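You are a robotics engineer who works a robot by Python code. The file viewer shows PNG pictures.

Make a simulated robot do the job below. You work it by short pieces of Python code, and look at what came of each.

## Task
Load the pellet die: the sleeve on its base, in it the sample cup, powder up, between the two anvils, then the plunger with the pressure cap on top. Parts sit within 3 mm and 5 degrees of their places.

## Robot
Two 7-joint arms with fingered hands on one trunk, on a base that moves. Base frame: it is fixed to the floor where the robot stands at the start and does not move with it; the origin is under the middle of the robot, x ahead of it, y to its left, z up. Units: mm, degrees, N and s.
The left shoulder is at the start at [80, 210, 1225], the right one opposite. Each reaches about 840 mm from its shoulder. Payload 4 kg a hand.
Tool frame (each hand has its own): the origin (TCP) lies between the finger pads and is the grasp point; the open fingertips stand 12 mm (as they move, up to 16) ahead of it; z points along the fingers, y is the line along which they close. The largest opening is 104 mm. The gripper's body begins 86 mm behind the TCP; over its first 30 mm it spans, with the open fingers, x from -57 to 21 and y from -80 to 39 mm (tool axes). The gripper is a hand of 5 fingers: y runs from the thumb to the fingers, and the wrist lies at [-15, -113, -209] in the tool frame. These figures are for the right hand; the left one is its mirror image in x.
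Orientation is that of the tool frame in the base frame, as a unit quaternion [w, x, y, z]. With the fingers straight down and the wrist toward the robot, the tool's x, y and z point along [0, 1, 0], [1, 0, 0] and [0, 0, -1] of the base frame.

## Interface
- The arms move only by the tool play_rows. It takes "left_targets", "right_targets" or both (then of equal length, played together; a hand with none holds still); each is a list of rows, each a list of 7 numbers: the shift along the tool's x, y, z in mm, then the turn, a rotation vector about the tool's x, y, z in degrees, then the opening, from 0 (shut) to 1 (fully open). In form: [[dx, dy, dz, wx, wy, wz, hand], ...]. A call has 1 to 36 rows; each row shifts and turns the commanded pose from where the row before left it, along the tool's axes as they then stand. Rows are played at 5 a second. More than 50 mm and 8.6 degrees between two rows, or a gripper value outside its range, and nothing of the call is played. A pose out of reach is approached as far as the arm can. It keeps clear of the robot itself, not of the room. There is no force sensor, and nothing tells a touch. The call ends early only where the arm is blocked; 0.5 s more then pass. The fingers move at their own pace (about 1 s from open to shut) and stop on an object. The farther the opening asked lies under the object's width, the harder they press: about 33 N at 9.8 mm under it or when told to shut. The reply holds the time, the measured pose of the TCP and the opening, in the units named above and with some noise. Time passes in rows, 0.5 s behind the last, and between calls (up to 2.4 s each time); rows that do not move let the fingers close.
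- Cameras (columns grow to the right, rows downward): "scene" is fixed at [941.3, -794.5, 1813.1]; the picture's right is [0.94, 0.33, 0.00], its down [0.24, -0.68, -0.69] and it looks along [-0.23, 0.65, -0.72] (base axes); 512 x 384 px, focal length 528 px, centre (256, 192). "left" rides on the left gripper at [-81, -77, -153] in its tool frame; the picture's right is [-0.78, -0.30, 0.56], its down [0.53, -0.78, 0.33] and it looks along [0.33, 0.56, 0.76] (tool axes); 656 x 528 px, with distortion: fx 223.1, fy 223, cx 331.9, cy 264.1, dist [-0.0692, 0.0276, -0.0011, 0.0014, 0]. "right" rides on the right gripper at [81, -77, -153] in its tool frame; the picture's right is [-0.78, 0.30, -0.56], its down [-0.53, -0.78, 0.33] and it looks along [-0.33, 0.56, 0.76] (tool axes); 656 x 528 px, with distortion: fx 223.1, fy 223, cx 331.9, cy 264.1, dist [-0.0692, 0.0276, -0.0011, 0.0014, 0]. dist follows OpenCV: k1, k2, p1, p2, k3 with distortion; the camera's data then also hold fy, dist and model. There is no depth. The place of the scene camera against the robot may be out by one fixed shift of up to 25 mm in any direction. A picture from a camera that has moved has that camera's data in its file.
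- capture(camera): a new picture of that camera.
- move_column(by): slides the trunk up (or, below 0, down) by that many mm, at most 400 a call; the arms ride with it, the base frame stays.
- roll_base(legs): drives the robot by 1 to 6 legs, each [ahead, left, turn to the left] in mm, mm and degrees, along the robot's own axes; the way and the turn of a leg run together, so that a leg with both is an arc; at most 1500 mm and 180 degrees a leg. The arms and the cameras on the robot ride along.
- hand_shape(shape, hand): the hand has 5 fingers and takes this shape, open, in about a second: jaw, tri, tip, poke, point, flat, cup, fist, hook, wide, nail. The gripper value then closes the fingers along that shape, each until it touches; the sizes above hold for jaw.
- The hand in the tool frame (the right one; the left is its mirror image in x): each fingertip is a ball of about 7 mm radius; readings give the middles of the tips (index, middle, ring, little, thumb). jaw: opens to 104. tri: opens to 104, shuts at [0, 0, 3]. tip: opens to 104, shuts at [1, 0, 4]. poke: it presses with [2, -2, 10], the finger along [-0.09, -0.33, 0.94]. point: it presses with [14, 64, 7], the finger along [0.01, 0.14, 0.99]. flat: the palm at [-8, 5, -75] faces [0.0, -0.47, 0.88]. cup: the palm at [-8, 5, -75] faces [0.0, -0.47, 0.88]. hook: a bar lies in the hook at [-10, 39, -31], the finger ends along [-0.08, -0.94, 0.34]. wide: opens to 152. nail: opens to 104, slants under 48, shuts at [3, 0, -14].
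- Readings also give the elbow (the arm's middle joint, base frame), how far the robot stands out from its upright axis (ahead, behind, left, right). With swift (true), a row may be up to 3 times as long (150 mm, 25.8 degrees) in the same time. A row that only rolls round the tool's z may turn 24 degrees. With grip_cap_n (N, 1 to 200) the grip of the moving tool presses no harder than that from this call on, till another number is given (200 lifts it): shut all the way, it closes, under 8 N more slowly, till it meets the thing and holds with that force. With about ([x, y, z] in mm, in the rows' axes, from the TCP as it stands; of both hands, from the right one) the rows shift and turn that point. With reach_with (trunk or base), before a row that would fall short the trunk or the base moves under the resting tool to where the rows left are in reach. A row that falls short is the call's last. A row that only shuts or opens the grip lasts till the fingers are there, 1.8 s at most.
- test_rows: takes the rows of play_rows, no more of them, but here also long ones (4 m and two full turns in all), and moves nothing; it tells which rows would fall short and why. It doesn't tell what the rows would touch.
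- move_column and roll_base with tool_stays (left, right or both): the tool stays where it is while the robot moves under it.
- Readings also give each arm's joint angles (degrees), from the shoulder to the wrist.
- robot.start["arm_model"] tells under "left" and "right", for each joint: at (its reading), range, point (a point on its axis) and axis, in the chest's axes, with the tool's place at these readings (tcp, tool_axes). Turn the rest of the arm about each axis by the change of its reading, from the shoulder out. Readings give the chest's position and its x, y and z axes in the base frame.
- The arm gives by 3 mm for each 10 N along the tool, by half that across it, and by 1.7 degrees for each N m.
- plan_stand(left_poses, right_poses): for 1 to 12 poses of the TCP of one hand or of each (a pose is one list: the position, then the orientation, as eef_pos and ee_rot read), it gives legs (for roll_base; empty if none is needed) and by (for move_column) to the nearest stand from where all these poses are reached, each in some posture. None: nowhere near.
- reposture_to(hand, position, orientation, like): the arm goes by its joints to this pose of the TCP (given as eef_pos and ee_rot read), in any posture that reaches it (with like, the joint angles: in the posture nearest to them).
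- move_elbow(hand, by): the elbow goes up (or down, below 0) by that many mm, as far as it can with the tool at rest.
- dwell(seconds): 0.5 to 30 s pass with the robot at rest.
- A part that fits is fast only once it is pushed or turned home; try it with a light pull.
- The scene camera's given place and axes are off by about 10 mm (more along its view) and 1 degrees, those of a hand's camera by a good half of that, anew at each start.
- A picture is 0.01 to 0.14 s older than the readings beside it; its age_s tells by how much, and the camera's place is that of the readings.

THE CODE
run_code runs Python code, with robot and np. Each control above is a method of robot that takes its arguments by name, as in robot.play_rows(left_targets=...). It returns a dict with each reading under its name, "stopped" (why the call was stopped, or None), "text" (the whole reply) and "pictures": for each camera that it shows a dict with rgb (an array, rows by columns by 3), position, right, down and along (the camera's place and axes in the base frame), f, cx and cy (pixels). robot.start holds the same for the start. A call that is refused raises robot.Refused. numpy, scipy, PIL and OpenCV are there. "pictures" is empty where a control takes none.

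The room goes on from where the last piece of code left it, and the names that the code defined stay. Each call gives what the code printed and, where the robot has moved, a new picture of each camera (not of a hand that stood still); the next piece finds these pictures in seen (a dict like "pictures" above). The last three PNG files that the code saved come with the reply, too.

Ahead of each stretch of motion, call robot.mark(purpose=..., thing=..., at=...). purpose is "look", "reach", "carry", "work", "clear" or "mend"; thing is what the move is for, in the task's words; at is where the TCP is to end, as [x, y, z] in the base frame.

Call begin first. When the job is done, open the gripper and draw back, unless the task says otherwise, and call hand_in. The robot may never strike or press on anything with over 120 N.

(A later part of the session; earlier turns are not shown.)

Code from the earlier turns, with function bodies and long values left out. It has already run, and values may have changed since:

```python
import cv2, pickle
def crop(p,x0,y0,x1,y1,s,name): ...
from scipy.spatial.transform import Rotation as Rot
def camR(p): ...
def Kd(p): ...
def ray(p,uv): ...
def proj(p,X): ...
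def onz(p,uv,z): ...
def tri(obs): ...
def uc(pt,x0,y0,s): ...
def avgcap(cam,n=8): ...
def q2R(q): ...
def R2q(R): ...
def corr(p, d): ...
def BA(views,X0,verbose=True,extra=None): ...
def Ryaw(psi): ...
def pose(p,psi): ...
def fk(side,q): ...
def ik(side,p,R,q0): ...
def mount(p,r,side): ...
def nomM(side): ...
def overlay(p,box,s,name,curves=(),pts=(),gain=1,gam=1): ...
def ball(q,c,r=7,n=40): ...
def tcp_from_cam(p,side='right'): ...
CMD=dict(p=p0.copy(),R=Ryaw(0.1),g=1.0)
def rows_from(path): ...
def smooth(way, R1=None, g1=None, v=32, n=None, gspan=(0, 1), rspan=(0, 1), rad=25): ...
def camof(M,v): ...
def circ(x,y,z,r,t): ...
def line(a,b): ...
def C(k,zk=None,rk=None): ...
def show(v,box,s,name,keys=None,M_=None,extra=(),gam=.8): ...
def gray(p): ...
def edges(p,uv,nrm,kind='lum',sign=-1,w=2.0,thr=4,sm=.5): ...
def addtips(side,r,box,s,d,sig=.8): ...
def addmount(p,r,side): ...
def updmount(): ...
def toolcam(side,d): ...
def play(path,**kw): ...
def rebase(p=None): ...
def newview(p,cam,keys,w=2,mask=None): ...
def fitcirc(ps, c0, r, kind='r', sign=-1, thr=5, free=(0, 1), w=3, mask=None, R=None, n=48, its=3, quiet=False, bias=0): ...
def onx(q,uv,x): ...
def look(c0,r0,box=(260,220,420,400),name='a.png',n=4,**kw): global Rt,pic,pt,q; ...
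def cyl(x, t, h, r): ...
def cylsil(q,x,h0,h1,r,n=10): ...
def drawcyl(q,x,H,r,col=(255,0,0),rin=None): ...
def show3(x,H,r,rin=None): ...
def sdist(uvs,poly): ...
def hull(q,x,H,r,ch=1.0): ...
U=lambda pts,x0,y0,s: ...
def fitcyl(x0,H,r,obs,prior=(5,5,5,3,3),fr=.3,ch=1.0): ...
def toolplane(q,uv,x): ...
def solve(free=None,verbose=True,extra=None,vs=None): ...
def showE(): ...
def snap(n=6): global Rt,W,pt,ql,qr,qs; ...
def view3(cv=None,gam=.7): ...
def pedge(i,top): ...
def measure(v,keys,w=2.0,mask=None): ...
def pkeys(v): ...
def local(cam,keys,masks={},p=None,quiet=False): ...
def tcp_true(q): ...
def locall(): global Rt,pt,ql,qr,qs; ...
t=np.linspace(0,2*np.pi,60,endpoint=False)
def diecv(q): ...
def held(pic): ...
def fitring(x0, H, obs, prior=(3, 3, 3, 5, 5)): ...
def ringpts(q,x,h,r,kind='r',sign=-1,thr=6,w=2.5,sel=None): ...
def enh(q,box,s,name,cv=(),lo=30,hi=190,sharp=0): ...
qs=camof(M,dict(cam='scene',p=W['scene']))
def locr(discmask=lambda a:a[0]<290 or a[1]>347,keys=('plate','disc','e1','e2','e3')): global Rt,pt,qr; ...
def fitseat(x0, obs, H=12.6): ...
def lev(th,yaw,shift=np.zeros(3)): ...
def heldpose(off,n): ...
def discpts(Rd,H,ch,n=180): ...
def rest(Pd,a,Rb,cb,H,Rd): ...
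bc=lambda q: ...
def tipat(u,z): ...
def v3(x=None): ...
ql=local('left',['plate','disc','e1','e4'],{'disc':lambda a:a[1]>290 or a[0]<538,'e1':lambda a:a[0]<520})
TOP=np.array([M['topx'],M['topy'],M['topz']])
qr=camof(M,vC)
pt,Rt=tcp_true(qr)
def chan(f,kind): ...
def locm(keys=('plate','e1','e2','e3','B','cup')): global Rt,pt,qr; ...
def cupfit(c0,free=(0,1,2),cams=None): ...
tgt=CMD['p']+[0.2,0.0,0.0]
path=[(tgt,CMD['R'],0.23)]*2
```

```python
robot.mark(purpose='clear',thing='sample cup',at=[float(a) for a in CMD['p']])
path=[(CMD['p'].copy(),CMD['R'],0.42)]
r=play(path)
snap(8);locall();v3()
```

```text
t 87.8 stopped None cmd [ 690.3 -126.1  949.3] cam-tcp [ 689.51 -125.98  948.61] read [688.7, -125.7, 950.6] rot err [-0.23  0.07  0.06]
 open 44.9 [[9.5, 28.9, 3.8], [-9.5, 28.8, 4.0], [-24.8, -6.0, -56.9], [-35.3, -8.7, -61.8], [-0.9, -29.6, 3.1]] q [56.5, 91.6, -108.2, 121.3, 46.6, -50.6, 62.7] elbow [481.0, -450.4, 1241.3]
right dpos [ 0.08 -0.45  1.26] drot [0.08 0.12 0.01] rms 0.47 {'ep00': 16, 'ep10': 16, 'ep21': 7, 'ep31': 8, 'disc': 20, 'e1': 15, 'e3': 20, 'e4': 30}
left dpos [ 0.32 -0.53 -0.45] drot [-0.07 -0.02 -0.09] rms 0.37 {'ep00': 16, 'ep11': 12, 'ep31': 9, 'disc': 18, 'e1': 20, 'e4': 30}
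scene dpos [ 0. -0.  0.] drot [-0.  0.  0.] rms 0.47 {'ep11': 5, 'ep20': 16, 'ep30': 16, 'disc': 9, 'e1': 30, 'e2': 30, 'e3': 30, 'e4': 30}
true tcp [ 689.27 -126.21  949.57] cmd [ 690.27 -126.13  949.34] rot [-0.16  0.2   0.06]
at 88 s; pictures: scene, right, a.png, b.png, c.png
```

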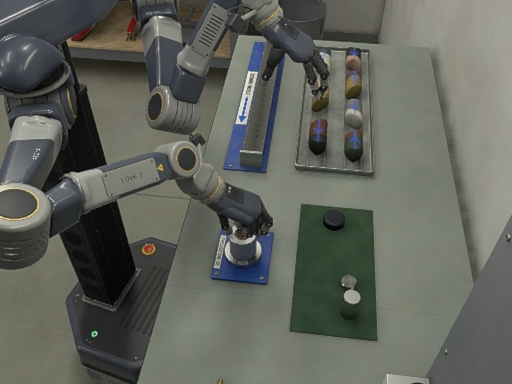

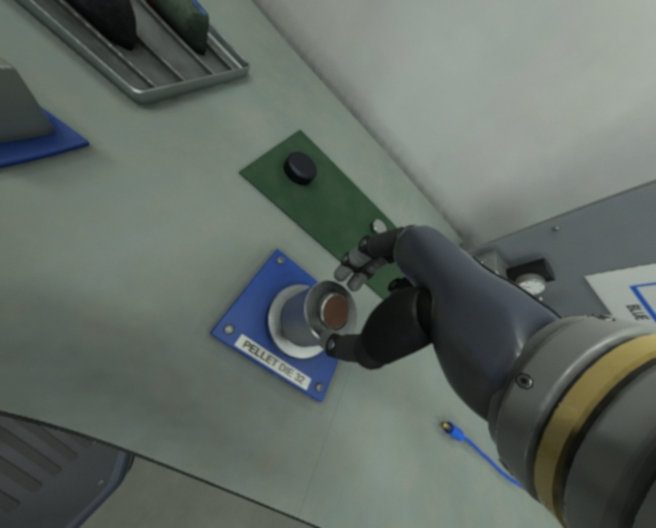

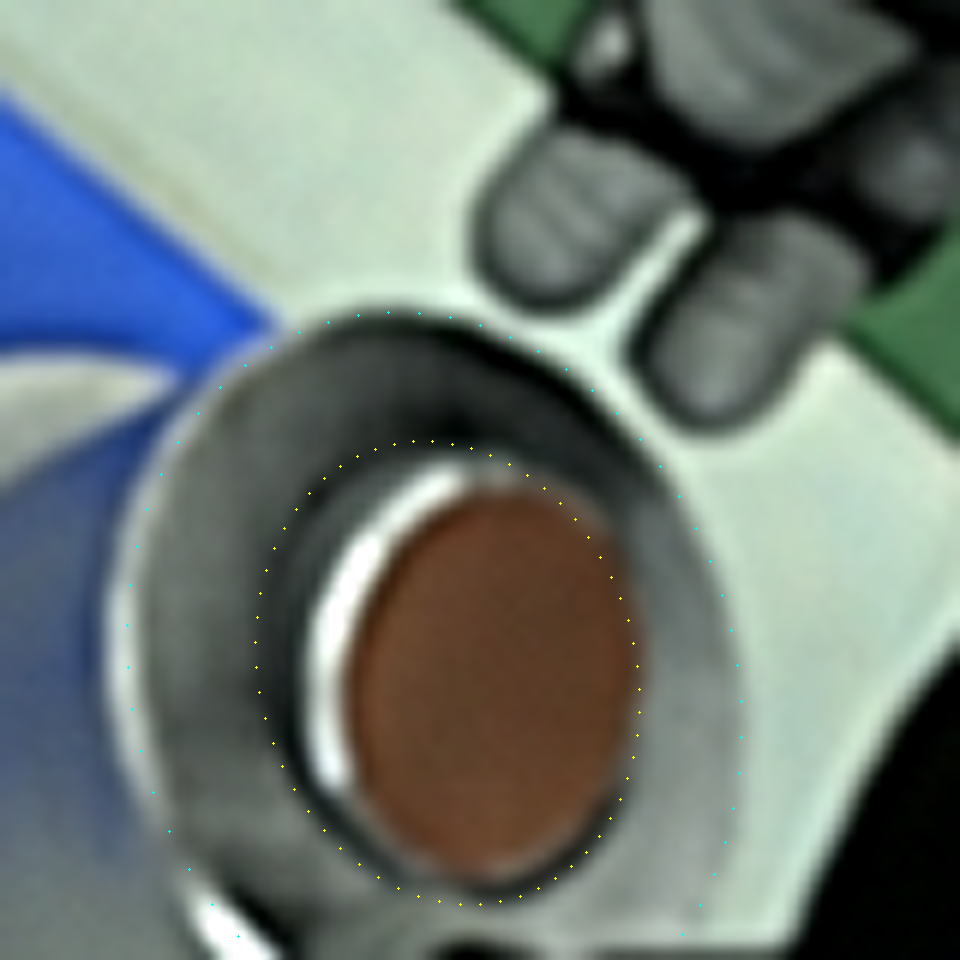

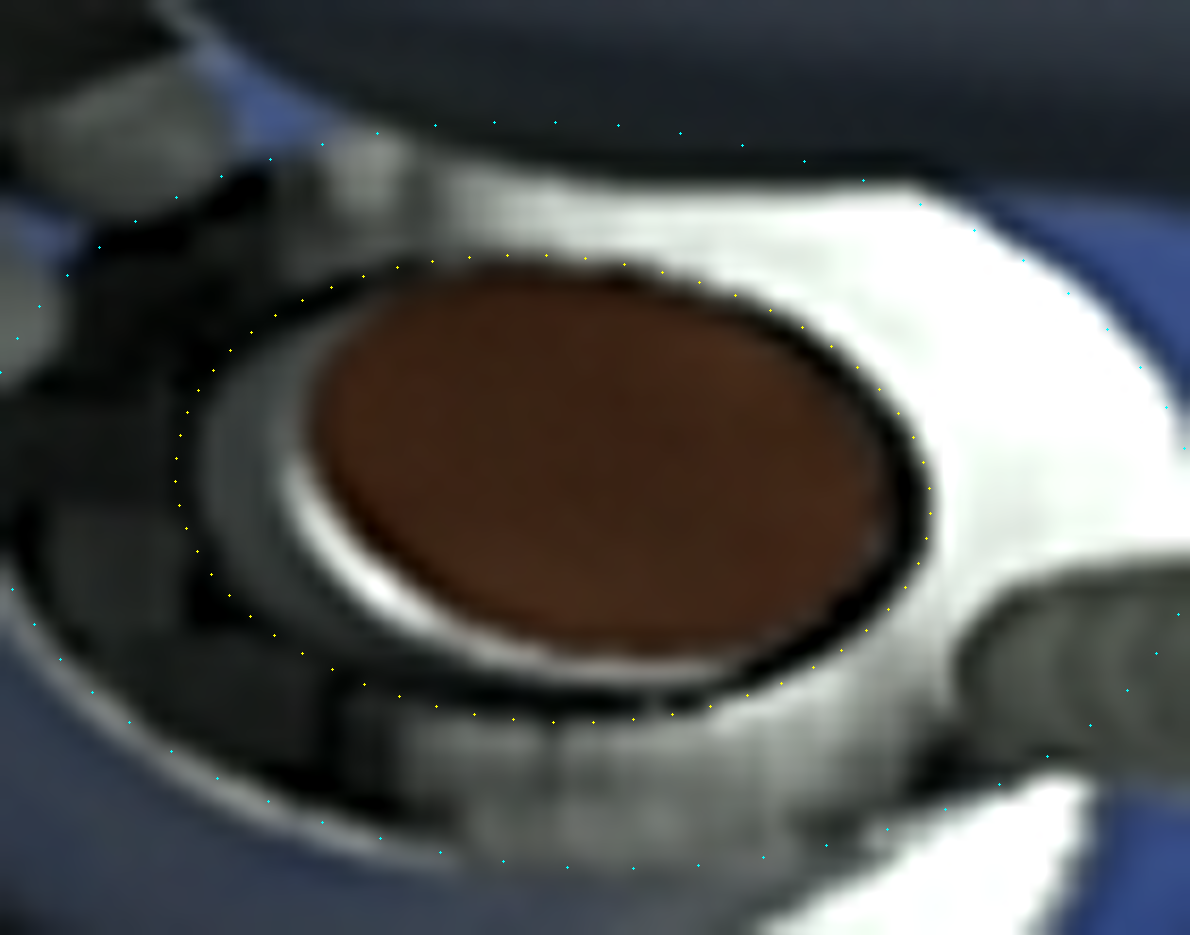

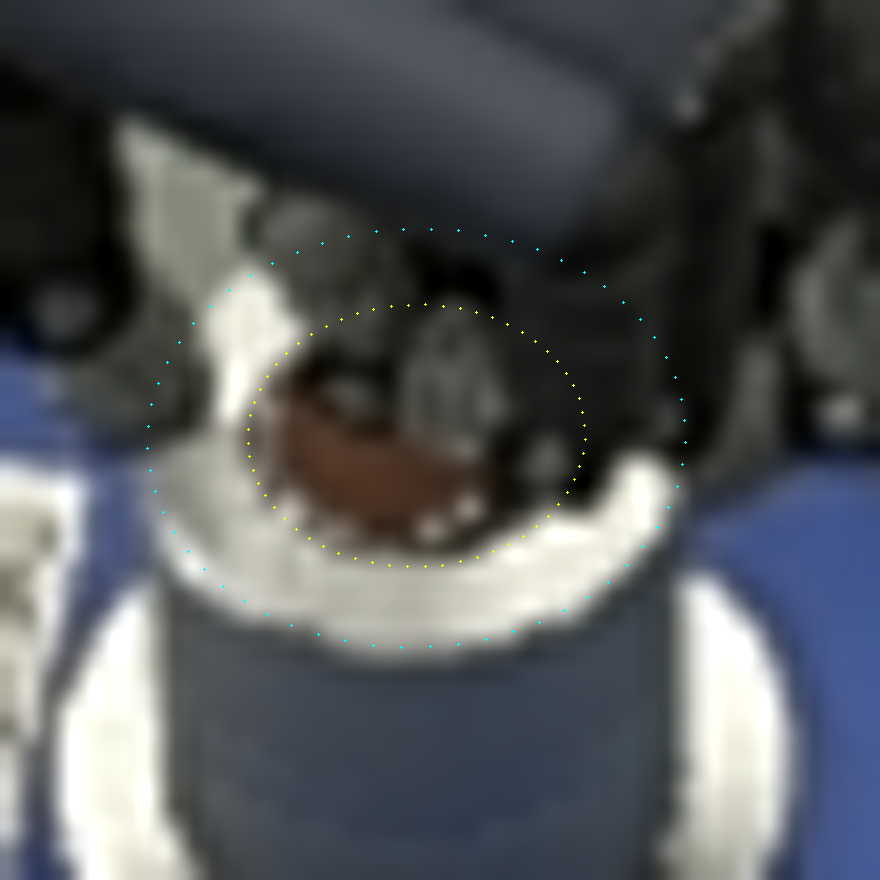

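```python
def redpts(q,box,thr=None):
    # outline of the powder: half-level contour of the redness, sub-pixel
    x0,y0,x1,y1=box;f=q['f32'][y0:y1,x0:x1];red=f[...,0]-0.5*(f[...,1]+f[...,2])
    s=8;R_=cv2.resize(red,None,fx=s,fy=s,interpolation=cv2.INTER_CUBIC)
    th=np.percentile(R_[R_>R_.max()*.5],50)*.5 if thr is None else thr
    cs,_=cv2.findContours((R_>th).astype(np.uint8),cv2.RETR_EXTERNAL,cv2.CHAIN_APPROX_NONE);c=max(cs,key=len)[:,0,:]
    return ((c+.5)/s-.5+[x0,y0])[::8]
ur=redpts(qr,(310,280,365,340));ul=redpts(ql,(558,245,612,285))
HC=10.4
x0=np.r_[TOP+[0,0,-5],0,0]
xc=fitring(x0,HC,[(qr,ur,14.1,HC,.3),(ql,ul,14.1,HC,.3)],prior=(5,5,8,40,40))
xc2=fitring(x0,HC,[(qr,ur,13.8,HC,.3),(ql,ul,13.8,HC,.3)],prior=(5,5,8,40,40))
tt=np.linspace(0,2*np.pi,360,endpoint=False)
for xx in (xc,xc2):
    top=cyl(xx,tt,HC,15.7);ft=cyl(xx,tt,0,15.7);i=top[:,2].argmax();j=top[:,2].argmin()
    print('top high',(top[i]-TOP).round(2),'top low',(top[j]-TOP).round(2),'foot high',(ft[i]-TOP).round(2),'foot low',(ft[j]-TOP).round(2))
    d=top[i]-top[j];print('tilt',np.degrees(np.arctan2(d[2],np.hypot(*d[:2]))),'az',np.degrees(np.arctan2(d[1],d[0])))
f=lambda q:diecv(q)+drawcyl(q,xc,HC,15.7)[:2]+[(proj(q,cyl(xc,t,HC,14.1)),(0,255,0))]
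enh(qr,(295,265,375,345),12,'a.png',f(qr),lo=15,hi=150,sharp=1.5);enh(ql,(550,238,620,293),17,'b.png',f(ql),lo=10,hi=120,sharp=.5)
```

```text
fit [ 687.82 -126.05  931.98   15.12   -8.04] sd [0.09 0.09 0.16 0.32 0.36] rms 0.61 | tool [ 0.66 -1.6  17.56] | off bore [ 0.62  1.15 -5.41]
fit [ 687.76 -126.23  932.27   13.18   -8.7 ] sd [0.1  0.11 0.19 0.39 0.43] rms 0.91 | tool [ 0.52 -1.72 17.27] | off bore [ 0.55  0.97 -5.11]
top high [ 6.23 11.69  9.15] top low [ -7.86 -14.8   -0.09] foot high [ 7.66 14.39 -0.79] foot low [ -6.42 -12.1  -10.03]
tilt 17.12707897840942 az 62.000327147282576
top high [ 7.22 11.28  9.17] top low [ -9.23 -14.07   0.62] foot high [ 8.78 13.64 -0.84] foot low [ -7.67 -11.7   -9.39]
tilt 15.790239587018547 az 57.016389343034135
at 88 s; pictures: a.png, b.png
```

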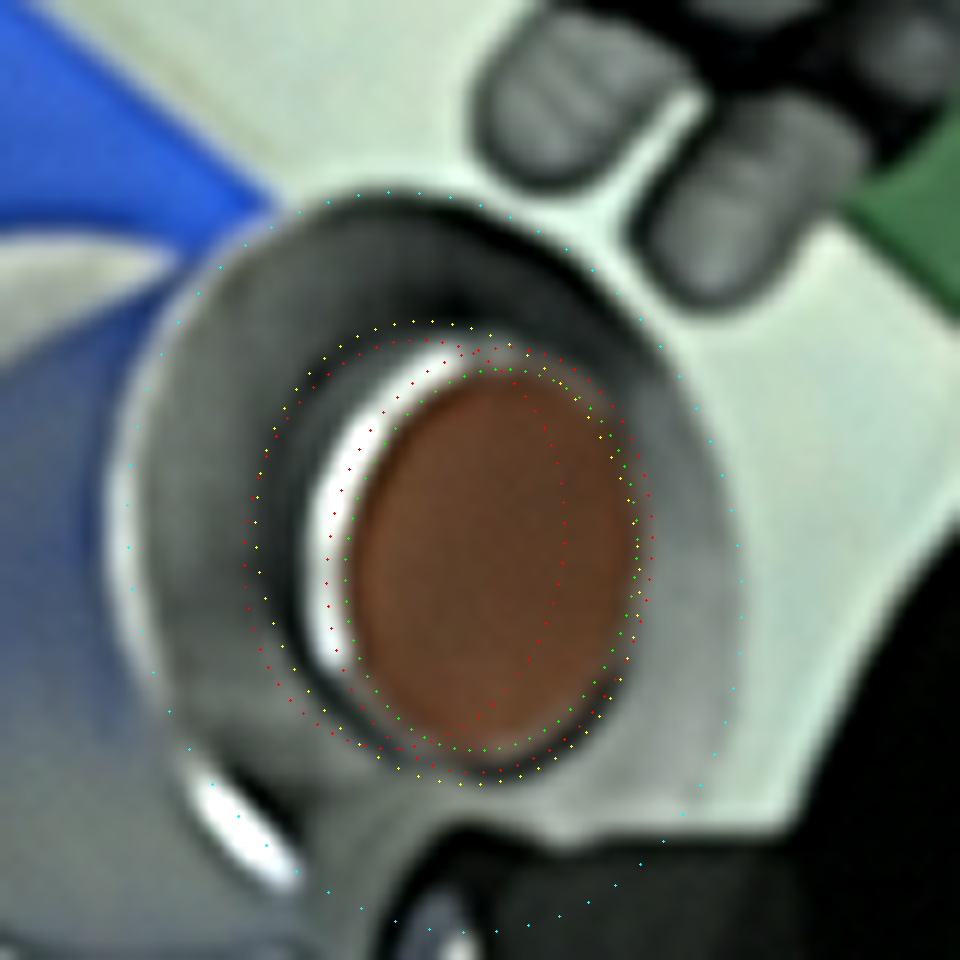

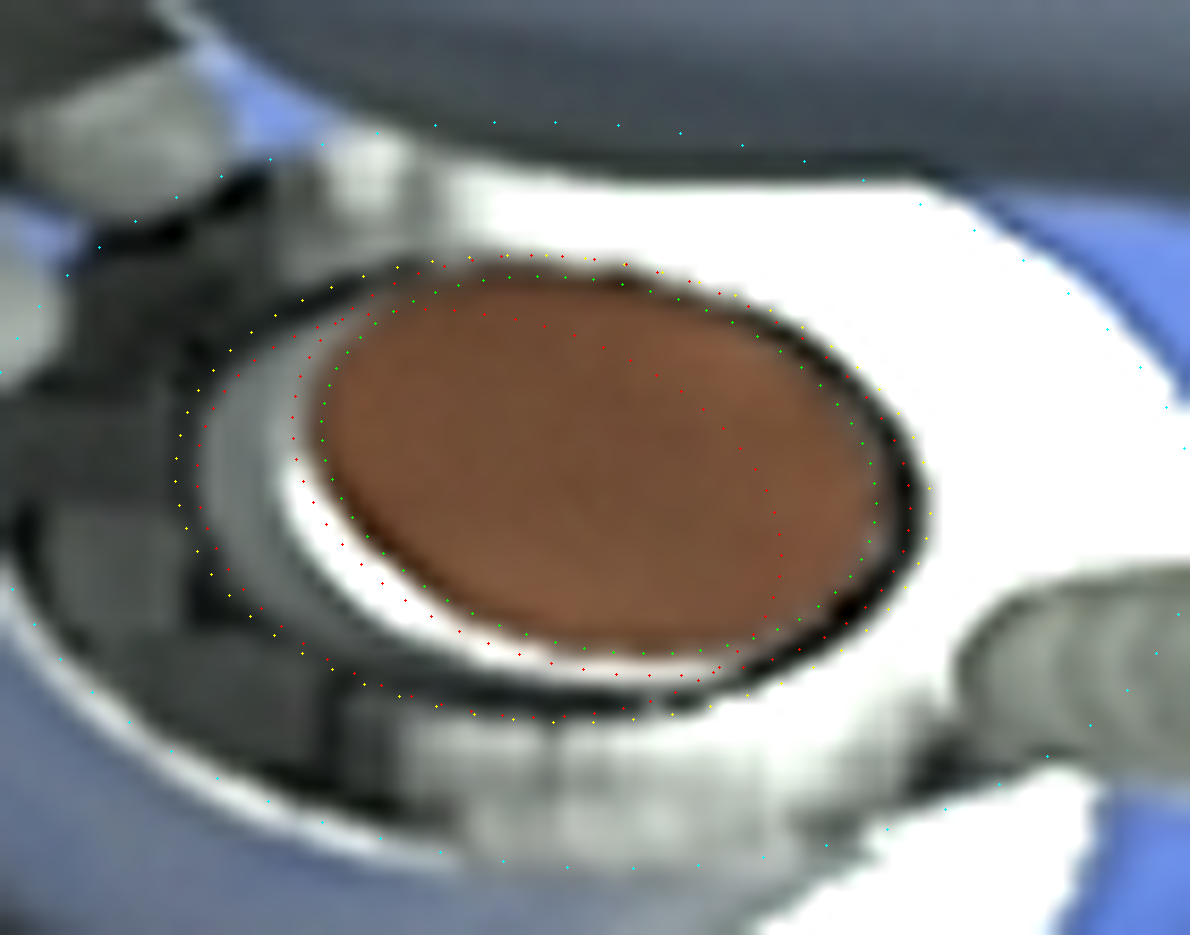

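```python
u60=np.array([np.cos(np.radians(60.5)),np.sin(np.radians(60.5)),0])
thumb_t=np.array([-0.3,-29.6,2.9])
ball=TOP+7.5*u60+[0,0,18.5]
tgt=ball-CMD['R']@thumb_t-np.array([-0.9,0,0.3])
print(tgt)
robot.mark(purpose='mend',thing='sample cup',at=[float(a) for a in tgt])
p0=CMD['p'].copy()
path=smooth([p0+[0,0,12],tgt+[0,0,2.2],tgt],n=7,rad=7);path+=[path[-1]]
for q,_,_ in path: print((q+CMD['R']@thumb_t-TOP).round(1))
r=play(path)
snap(8)
enh(qr,(260,245,400,385),7,'a.png',diecv(qr),lo=15,hi=170,sharp=1.);enh(ql,(530,225,630,305),12,'b.png',diecv(ql),lo=10,hi=150,sharp=.5)
```

```text
[ 719.44566462 -110.28816924  959.10555199]
[-24.6  -9.3  10.9]
[-24.2  -9.1  17.1]
[-17.7  -5.6  20.4]
[-9.4 -1.1 20.4]
[-1.9  3.  20.4]
[ 3.7  6.  20. ]
[ 4.6  6.5 18.2]
[ 4.6  6.5 18.2]
t 89.5 stopped None cmd [ 719.4 -110.3  959.1] cam-tcp [ 718.81 -110.36  958.44] read [718.6, -110.8, 958.3] rot err [-0.15  0.07  0.06]
 open 44.4 [[9.5, 28.9, 3.8], [-9.5, 28.8, 4.0], [-25.0, -7.6, -54.6], [-35.3, -8.7, -61.8], [-0.9, -29.6, 3.1]] q [50.6, 93.0, -105.9, 115.5, 51.3, -50.8, 61.4] elbow [507.9, -434.4, 1247.3]
at 90 s; pictures: scene, right, a.png, b.png
```

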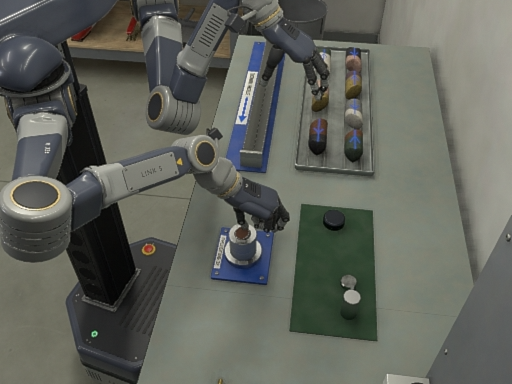

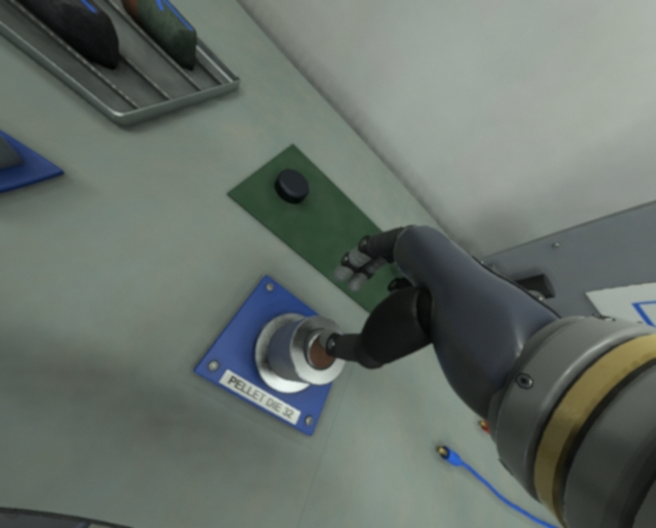

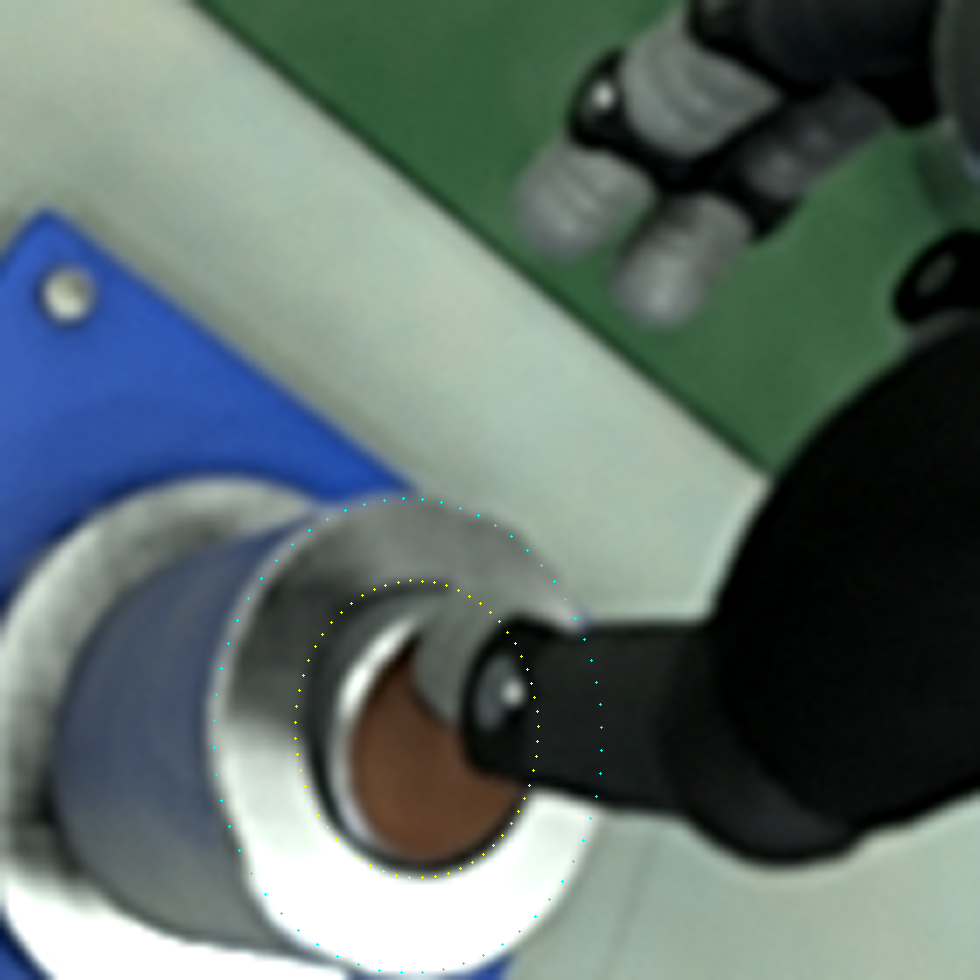

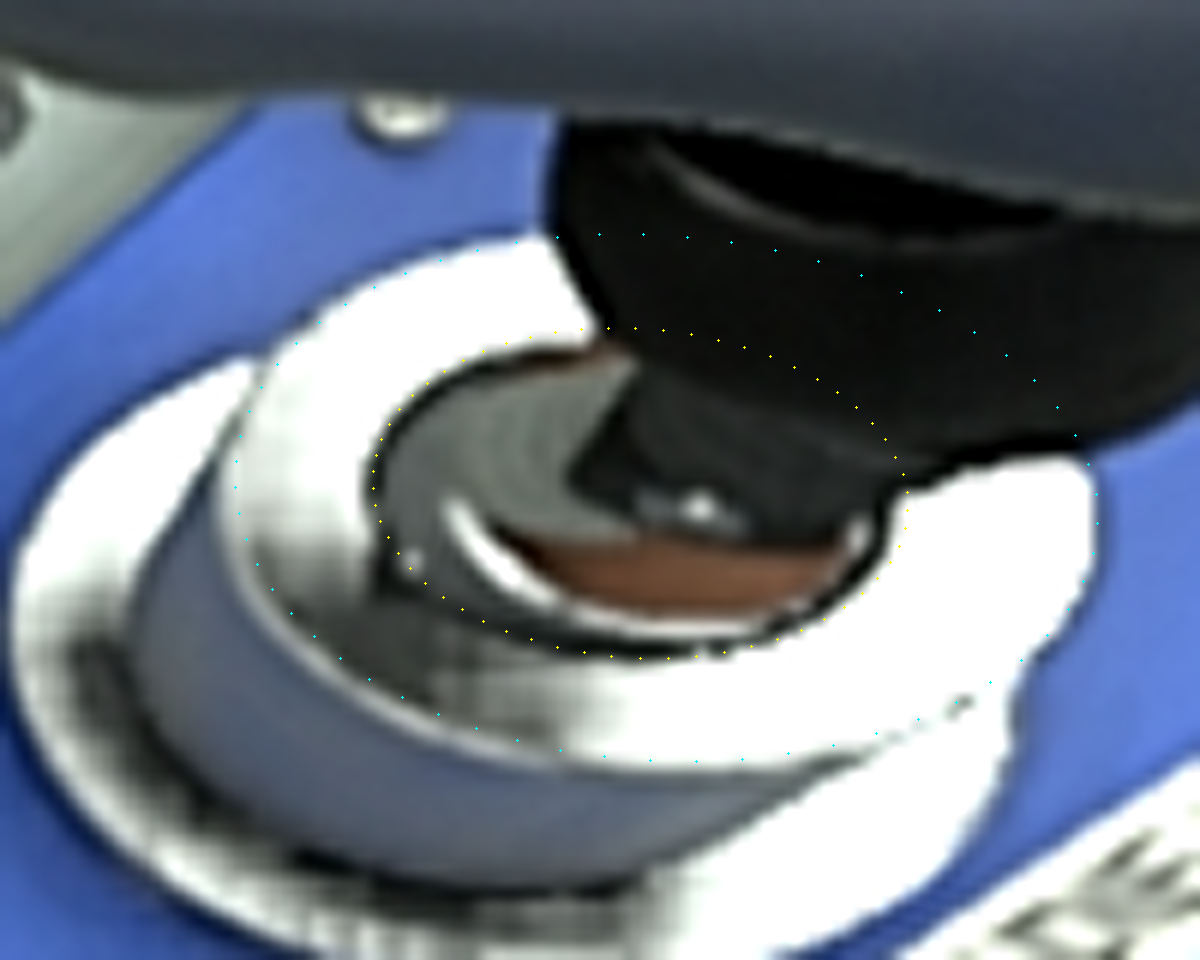

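```python
def locall2():
    global qr,ql,qs,pt,Rt
    qr=local('right',['plate','disc','e1','e3','e4'],{'disc':lambda a:a[0]<296,'e1':lambda a:a[0]<330,'e3':lambda a:a[1]<215})
    ql=local('left',['plate','disc','e1','e4'],{'disc':lambda a:a[1]>290 or a[0]<538,'e1':lambda a:a[0]<520})
    qs=local('scene',['plate','disc','e1','e2','e3','e4'],{'disc':lambda a:a[1]>250})
    pt,Rt=tcp_true(qr);print('true tcp',pt.round(2),'cmd',CMD['p'].round(2),'rot',Rot.from_matrix(Rt@CMD['R'].T).as_rotvec(degrees=True).round(2))
locall2()
def ballcv(q,c,r=7,col=(255,0,255)):
    d=c-np.array(q['position']);d/=np.linalg.norm(d);a=np.cross(d,[0,0,1.]);a/=np.linalg.norm(a);b=np.cross(d,a)
    tt=np.linspace(0,2*np.pi,40,endpoint=False)
    return (proj(q,c+r*(np.outer(np.cos(tt),a)+np.outer(np.sin(tt),b))),col)
bc=pt+Rt@thumb_t;print('ball',(bc-TOP).round(2))
f=lambda q:diecv(q)+drawcyl(q,xc,HC,15.7)[1:2]+[ballcv(q,bc),ballcv(q,pt+Rt@[9,28.8,4.1]),ballcv(q,pt+Rt@[-9,28.8,4.1])]
enh(qr,(285,305,355,385),13,'a.png',f(qr),lo=15,hi=170,sharp=1.);enh(ql,(545,238,615,293),17,'b.png',f(ql),lo=10,hi=130,sharp=.5);enh(qs,(222,205,266,249),20,'c.png',f(qs),lo=10,hi=200)
```

```text
right dpos [-0.04  0.34  0.34] drot [ 0.03  0.13 -0.02] rms 0.38 {'ep00': 16, 'ep11': 16, 'ep21': 8, 'ep31': 10, 'disc': 13, 'e1': 16, 'e3': 16, 'e4': 30}
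left dpos [ 0.24 -0.43 -0.29] drot [-0.09 -0.04 -0.1 ] rms 0.46 {'ep00': 16, 'ep11': 12, 'ep31': 15, 'disc': 18, 'e1': 17, 'e4': 30}
scene dpos [ 0. -0.  0.] drot [0. 0. 0.] rms 0.47 {'ep01': 7, 'ep11': 5, 'ep20': 16, 'ep30': 16, 'disc': 11, 'e1': 30, 'e2': 30, 'e3': 30, 'e4': 30}
true tcp [ 718.4  -109.97  958.5 ] cmd [ 719.45 -110.29  959.11] rot [-0.12  0.2   0.04]
ball [ 3.54  6.82 17.72]
at 90 s; pictures: a.png, b.png, c.png
```

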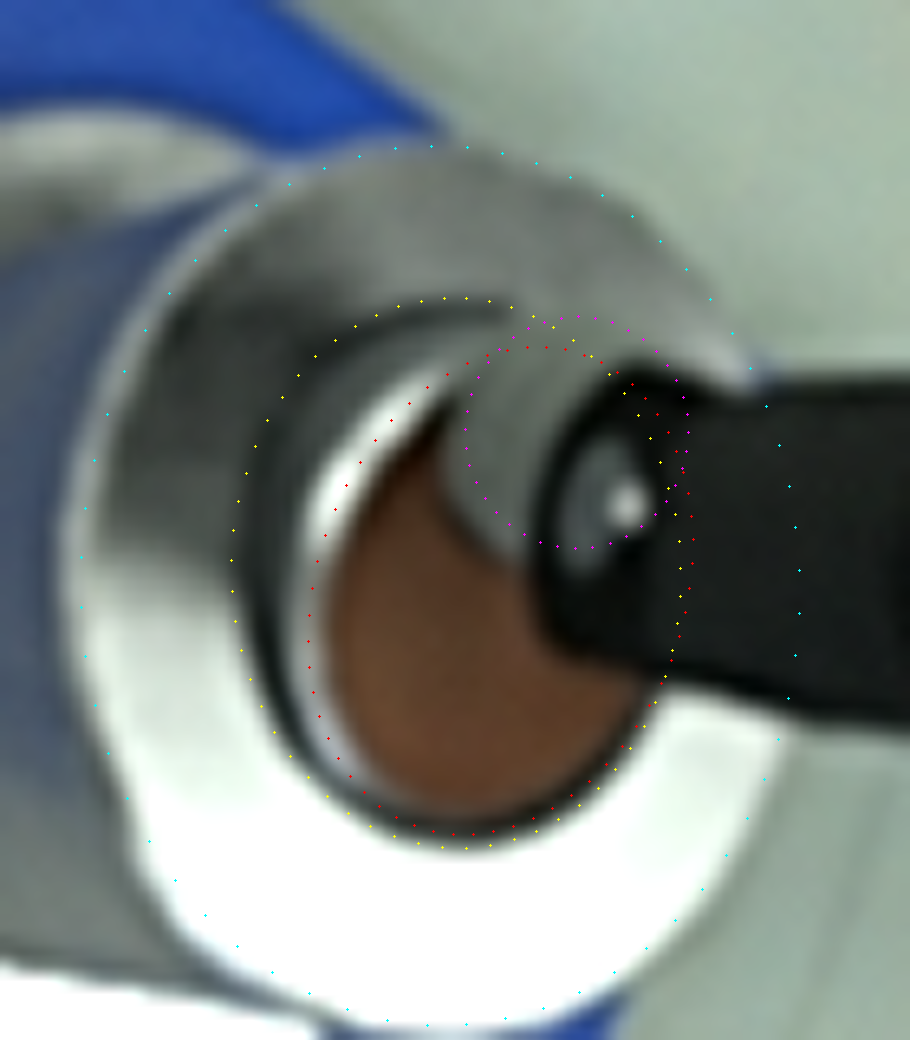

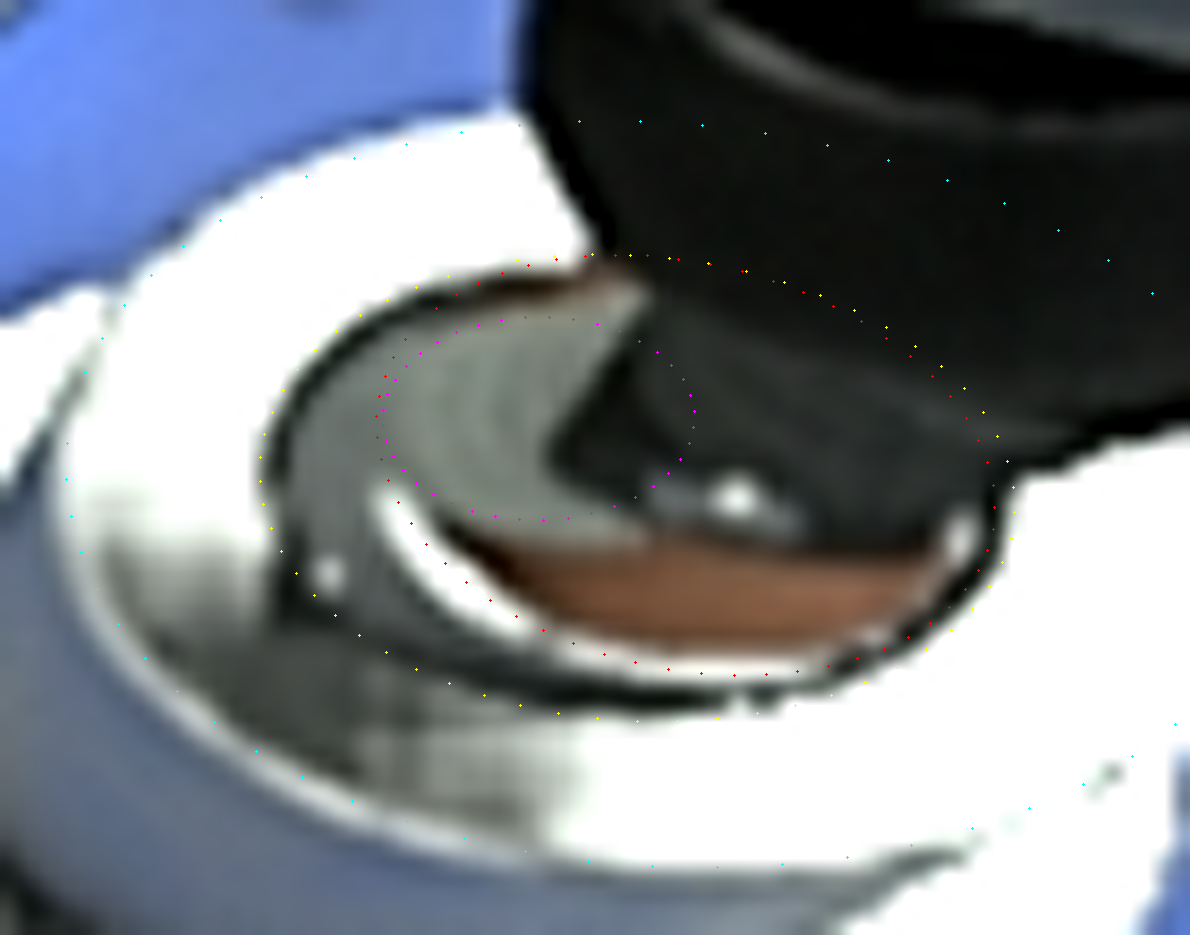

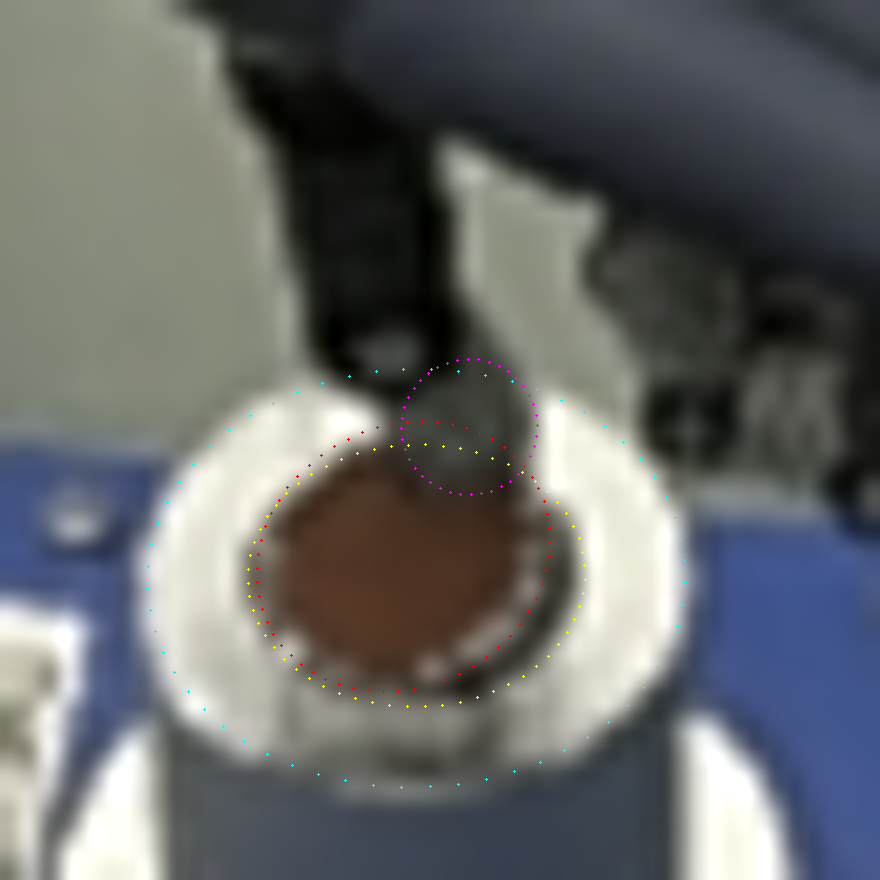

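```python
ur2=redpts(qr,(300,330,345,375));ur2=ur2[((ur2[:,0]<317)&(ur2[:,1]>340))|(ur2[:,1]>360.5)]
us=redpts(qs,(230,224,255,243));us=us[(us[:,1]>231)|(us[:,0]<240)]
for rr in (14.1,14.4,14.7):
    xx=fitring(xc,HC,[(qr,ur2,rr,HC,.3),(ql,ul,rr,HC,.3),(qs,us,rr,HC,.4)],prior=(5,5,8,40,40))
    top=cyl(xx,tt,HC,15.7);ft=cyl(xx,tt,0,15.7);i=top[:,2].argmax();j=top[:,2].argmin()
    print('top high',(top[i]-TOP).round(2),'top low',(top[j]-TOP).round(2),'foot high',(ft[i]-TOP).round(2),'foot low',(ft[j]-TOP).round(2))
    d=top[i]-top[j];print('tilt',np.degrees(np.arctan2(d[2],np.hypot(*d[:2]))),'az',np.degrees(np.arctan2(d[1],d[0])))
    if rr==14.4: xc3=xx
enh(qs,(226,215,262,249),26,'c.png',diecv(qs)+[(us,(255,0,255)),(proj(qs,cyl(xc3,t,HC,14.4)),(0,255,0))],lo=10,hi=200)
enh(qr,(295,320,345,380),16,'a.png',diecv(qr)+[(ur2,(255,0,255)),(proj(qr,cyl(xc3,t,HC,14.4)),(0,255,0))],lo=10,hi=200)
```

```text
fit [ 687.65 -126.18  931.67   14.62   -7.4 ] sd [0.1  0.11 0.22 0.35 0.51] rms 0.85 | tool [ -4.67 -34.9   26.26] | off bore [ 0.44  1.02 -5.72]
top high [ 5.96 11.82  8.69] top low [ -7.72 -15.02  -0.17] foot high [ 7.28 14.44 -1.29] foot low [ -6.4  -12.4  -10.15]
tilt 16.384599408829615 az 62.9940309919409
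fit [ 687.7  -125.67  932.17   16.7    -7.51] sd [0.1  0.11 0.23 0.31 0.47] rms 0.8 | tool [ -4.21 -34.66  25.75] | off bore [ 0.5   1.53 -5.21]
top high [ 5.22 12.17  9.59] top low [ -6.9  -15.06  -0.27] foot high [ 6.56 15.15 -0.28] foot low [ -5.56 -12.08 -10.14]
tilt 18.30954135257619 az 66.01064841496752
fit [ 687.8  -125.19  932.75   18.57   -7.8 ] sd [0.12 0.12 0.26 0.3  0.5 ] rms 0.95 | tool [ -3.8  -34.39  25.18] | off bore [ 0.6   2.01 -4.64]
top high [ 4.98 12.27 10.53] top low [ -6.55 -14.86  -0.28] foot high [ 6.36 15.57  0.77] foot low [ -5.16 -11.56 -10.04]
tilt 20.136806841123928 az 66.98577784378843
at 90 s; pictures: c.png, a.png
```

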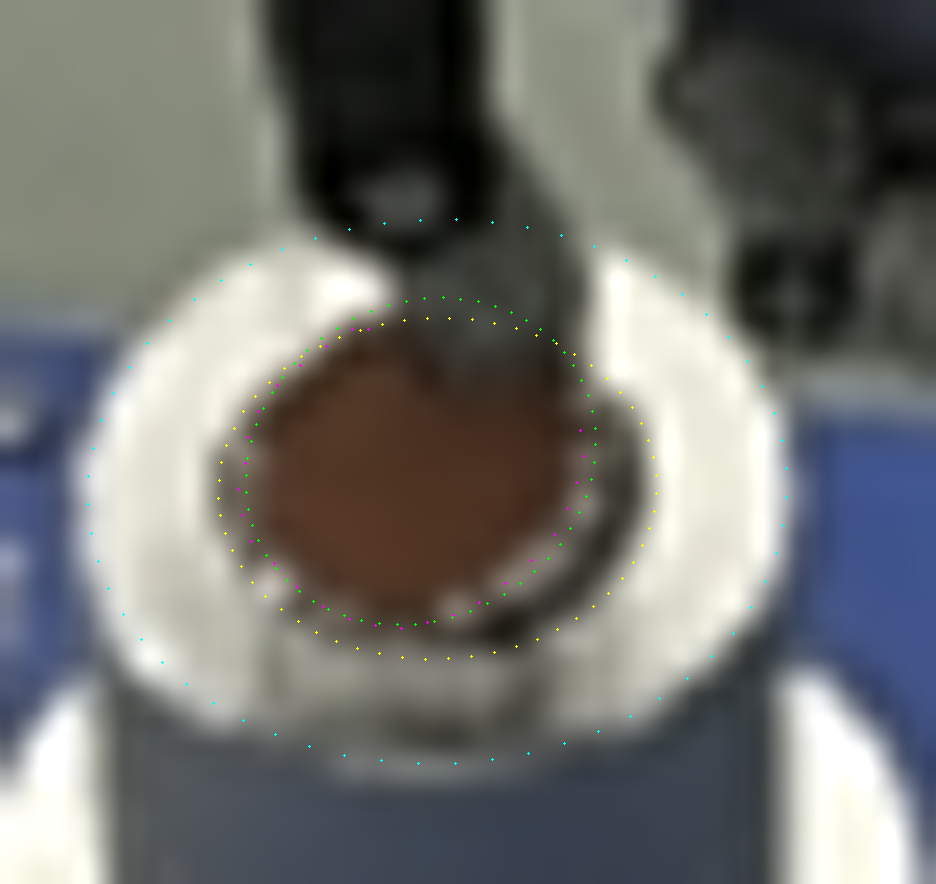

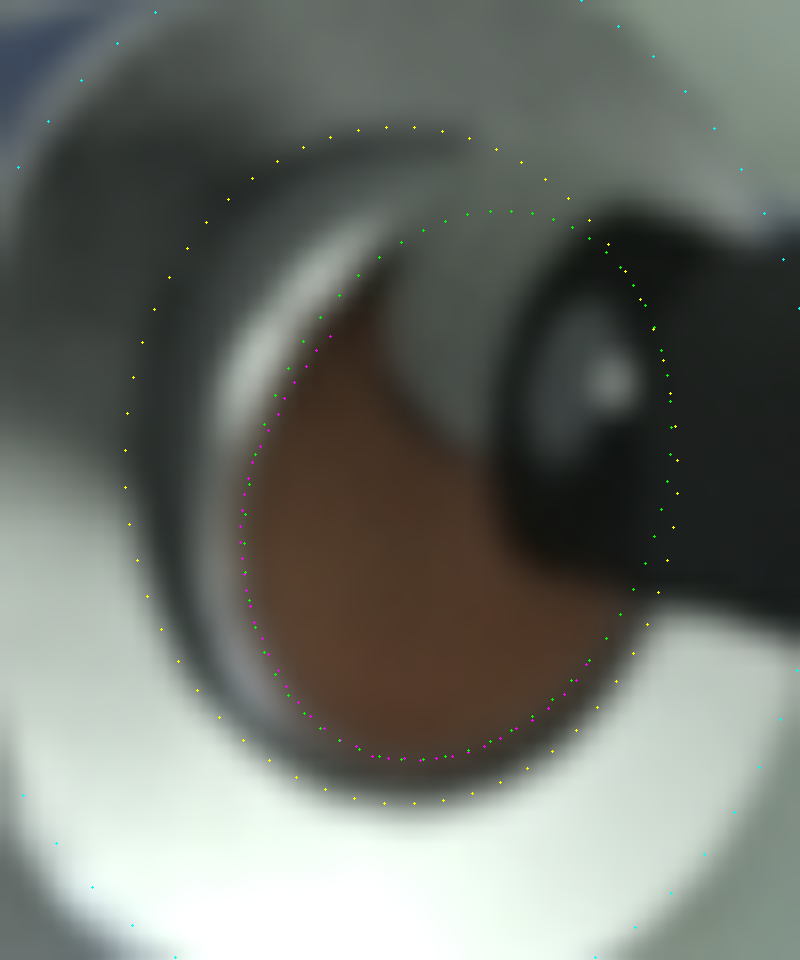

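```python
u63=np.array([np.cos(np.radians(63)),np.sin(np.radians(63)),0])
off=CMD['p']-bc+np.array([-0.1,0.1,-0.4])   # commanded TCP minus true ball centre
way=[(8.4,16.2),(9.4,15.0),(10.8,14.5),(12.2,14.3),(13.6,14.2),(15.0,14.2),(15.0,14.2)]
path=[(TOP+a*u63+[0,0,b]+off,CMD['R'],CMD['g']) for a,b in way]
robot.mark(purpose='mend',thing='sample cup',at=[float(a) for a in path[-1][0]])
r=play(path)
snap(8);locall2();bc=pt+Rt@thumb_t;print('ball',(bc-TOP).round(2))
f=lambda q:diecv(q)+[ballcv(q,bc)]
enh(qr,(280,305,350,385),13,'a.png',f(qr),lo=15,hi=170,sharp=1.);enh(ql,(545,238,615,293),17,'b.png',f(ql),lo=10,hi=130,sharp=.5);enh(qs,(222,205,266,249),20,'c.png',f(qs),lo=10,hi=200)
```

```text
t 91.4 stopped None cmd [ 722.6 -103.6  955.2] cam-tcp [ 720.4  -106.39  955.75] read [720.4, -106.0, 957.6] rot err [-0.38  0.35  0.32]
 open 45.9 [[9.5, 28.9, 3.8], [-9.5, 28.8, 4.0], [-25.0, -7.6, -54.6], [-35.3, -8.7, -61.8], [-1.9, -32.5, 3.3]] q [48.9, 92.6, -105.8, 114.3, 51.7, -51.4, 61.3] elbow [511.1, -429.3, 1245.0]
right dpos [0.68 1.43 1.56] drot [ 0.01  0.14 -0.06] rms 0.42 {'ep00': 16, 'ep11': 16, 'ep21': 7, 'ep31': 10, 'disc': 11, 'e1': 15, 'e3': 16, 'e4': 30}
left dpos [-0.37 -0.18 -0.65] drot [-0.02  0.1   0.01] rms 0.32 {'ep00': 16, 'ep11': 12, 'ep31': 14, 'disc': 15, 'e1': 15, 'e4': 30}
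scene dpos [ 0. -0.  0.] drot [-0.  0.  0.] rms 0.49 {'ep01': 7, 'ep11': 6, 'ep20': 16, 'ep30': 16, 'disc': 11, 'e1': 30, 'e2': 30, 'e3': 30, 'e4': 30}
true tcp [ 720.66 -105.04  957.02] cmd [ 722.61 -103.65  955.19] rot [-0.37  0.49  0.27]
ball [ 5.83 11.63 16.41]
at 91 s; pictures: scene, right, a.png, b.png, c.png
```

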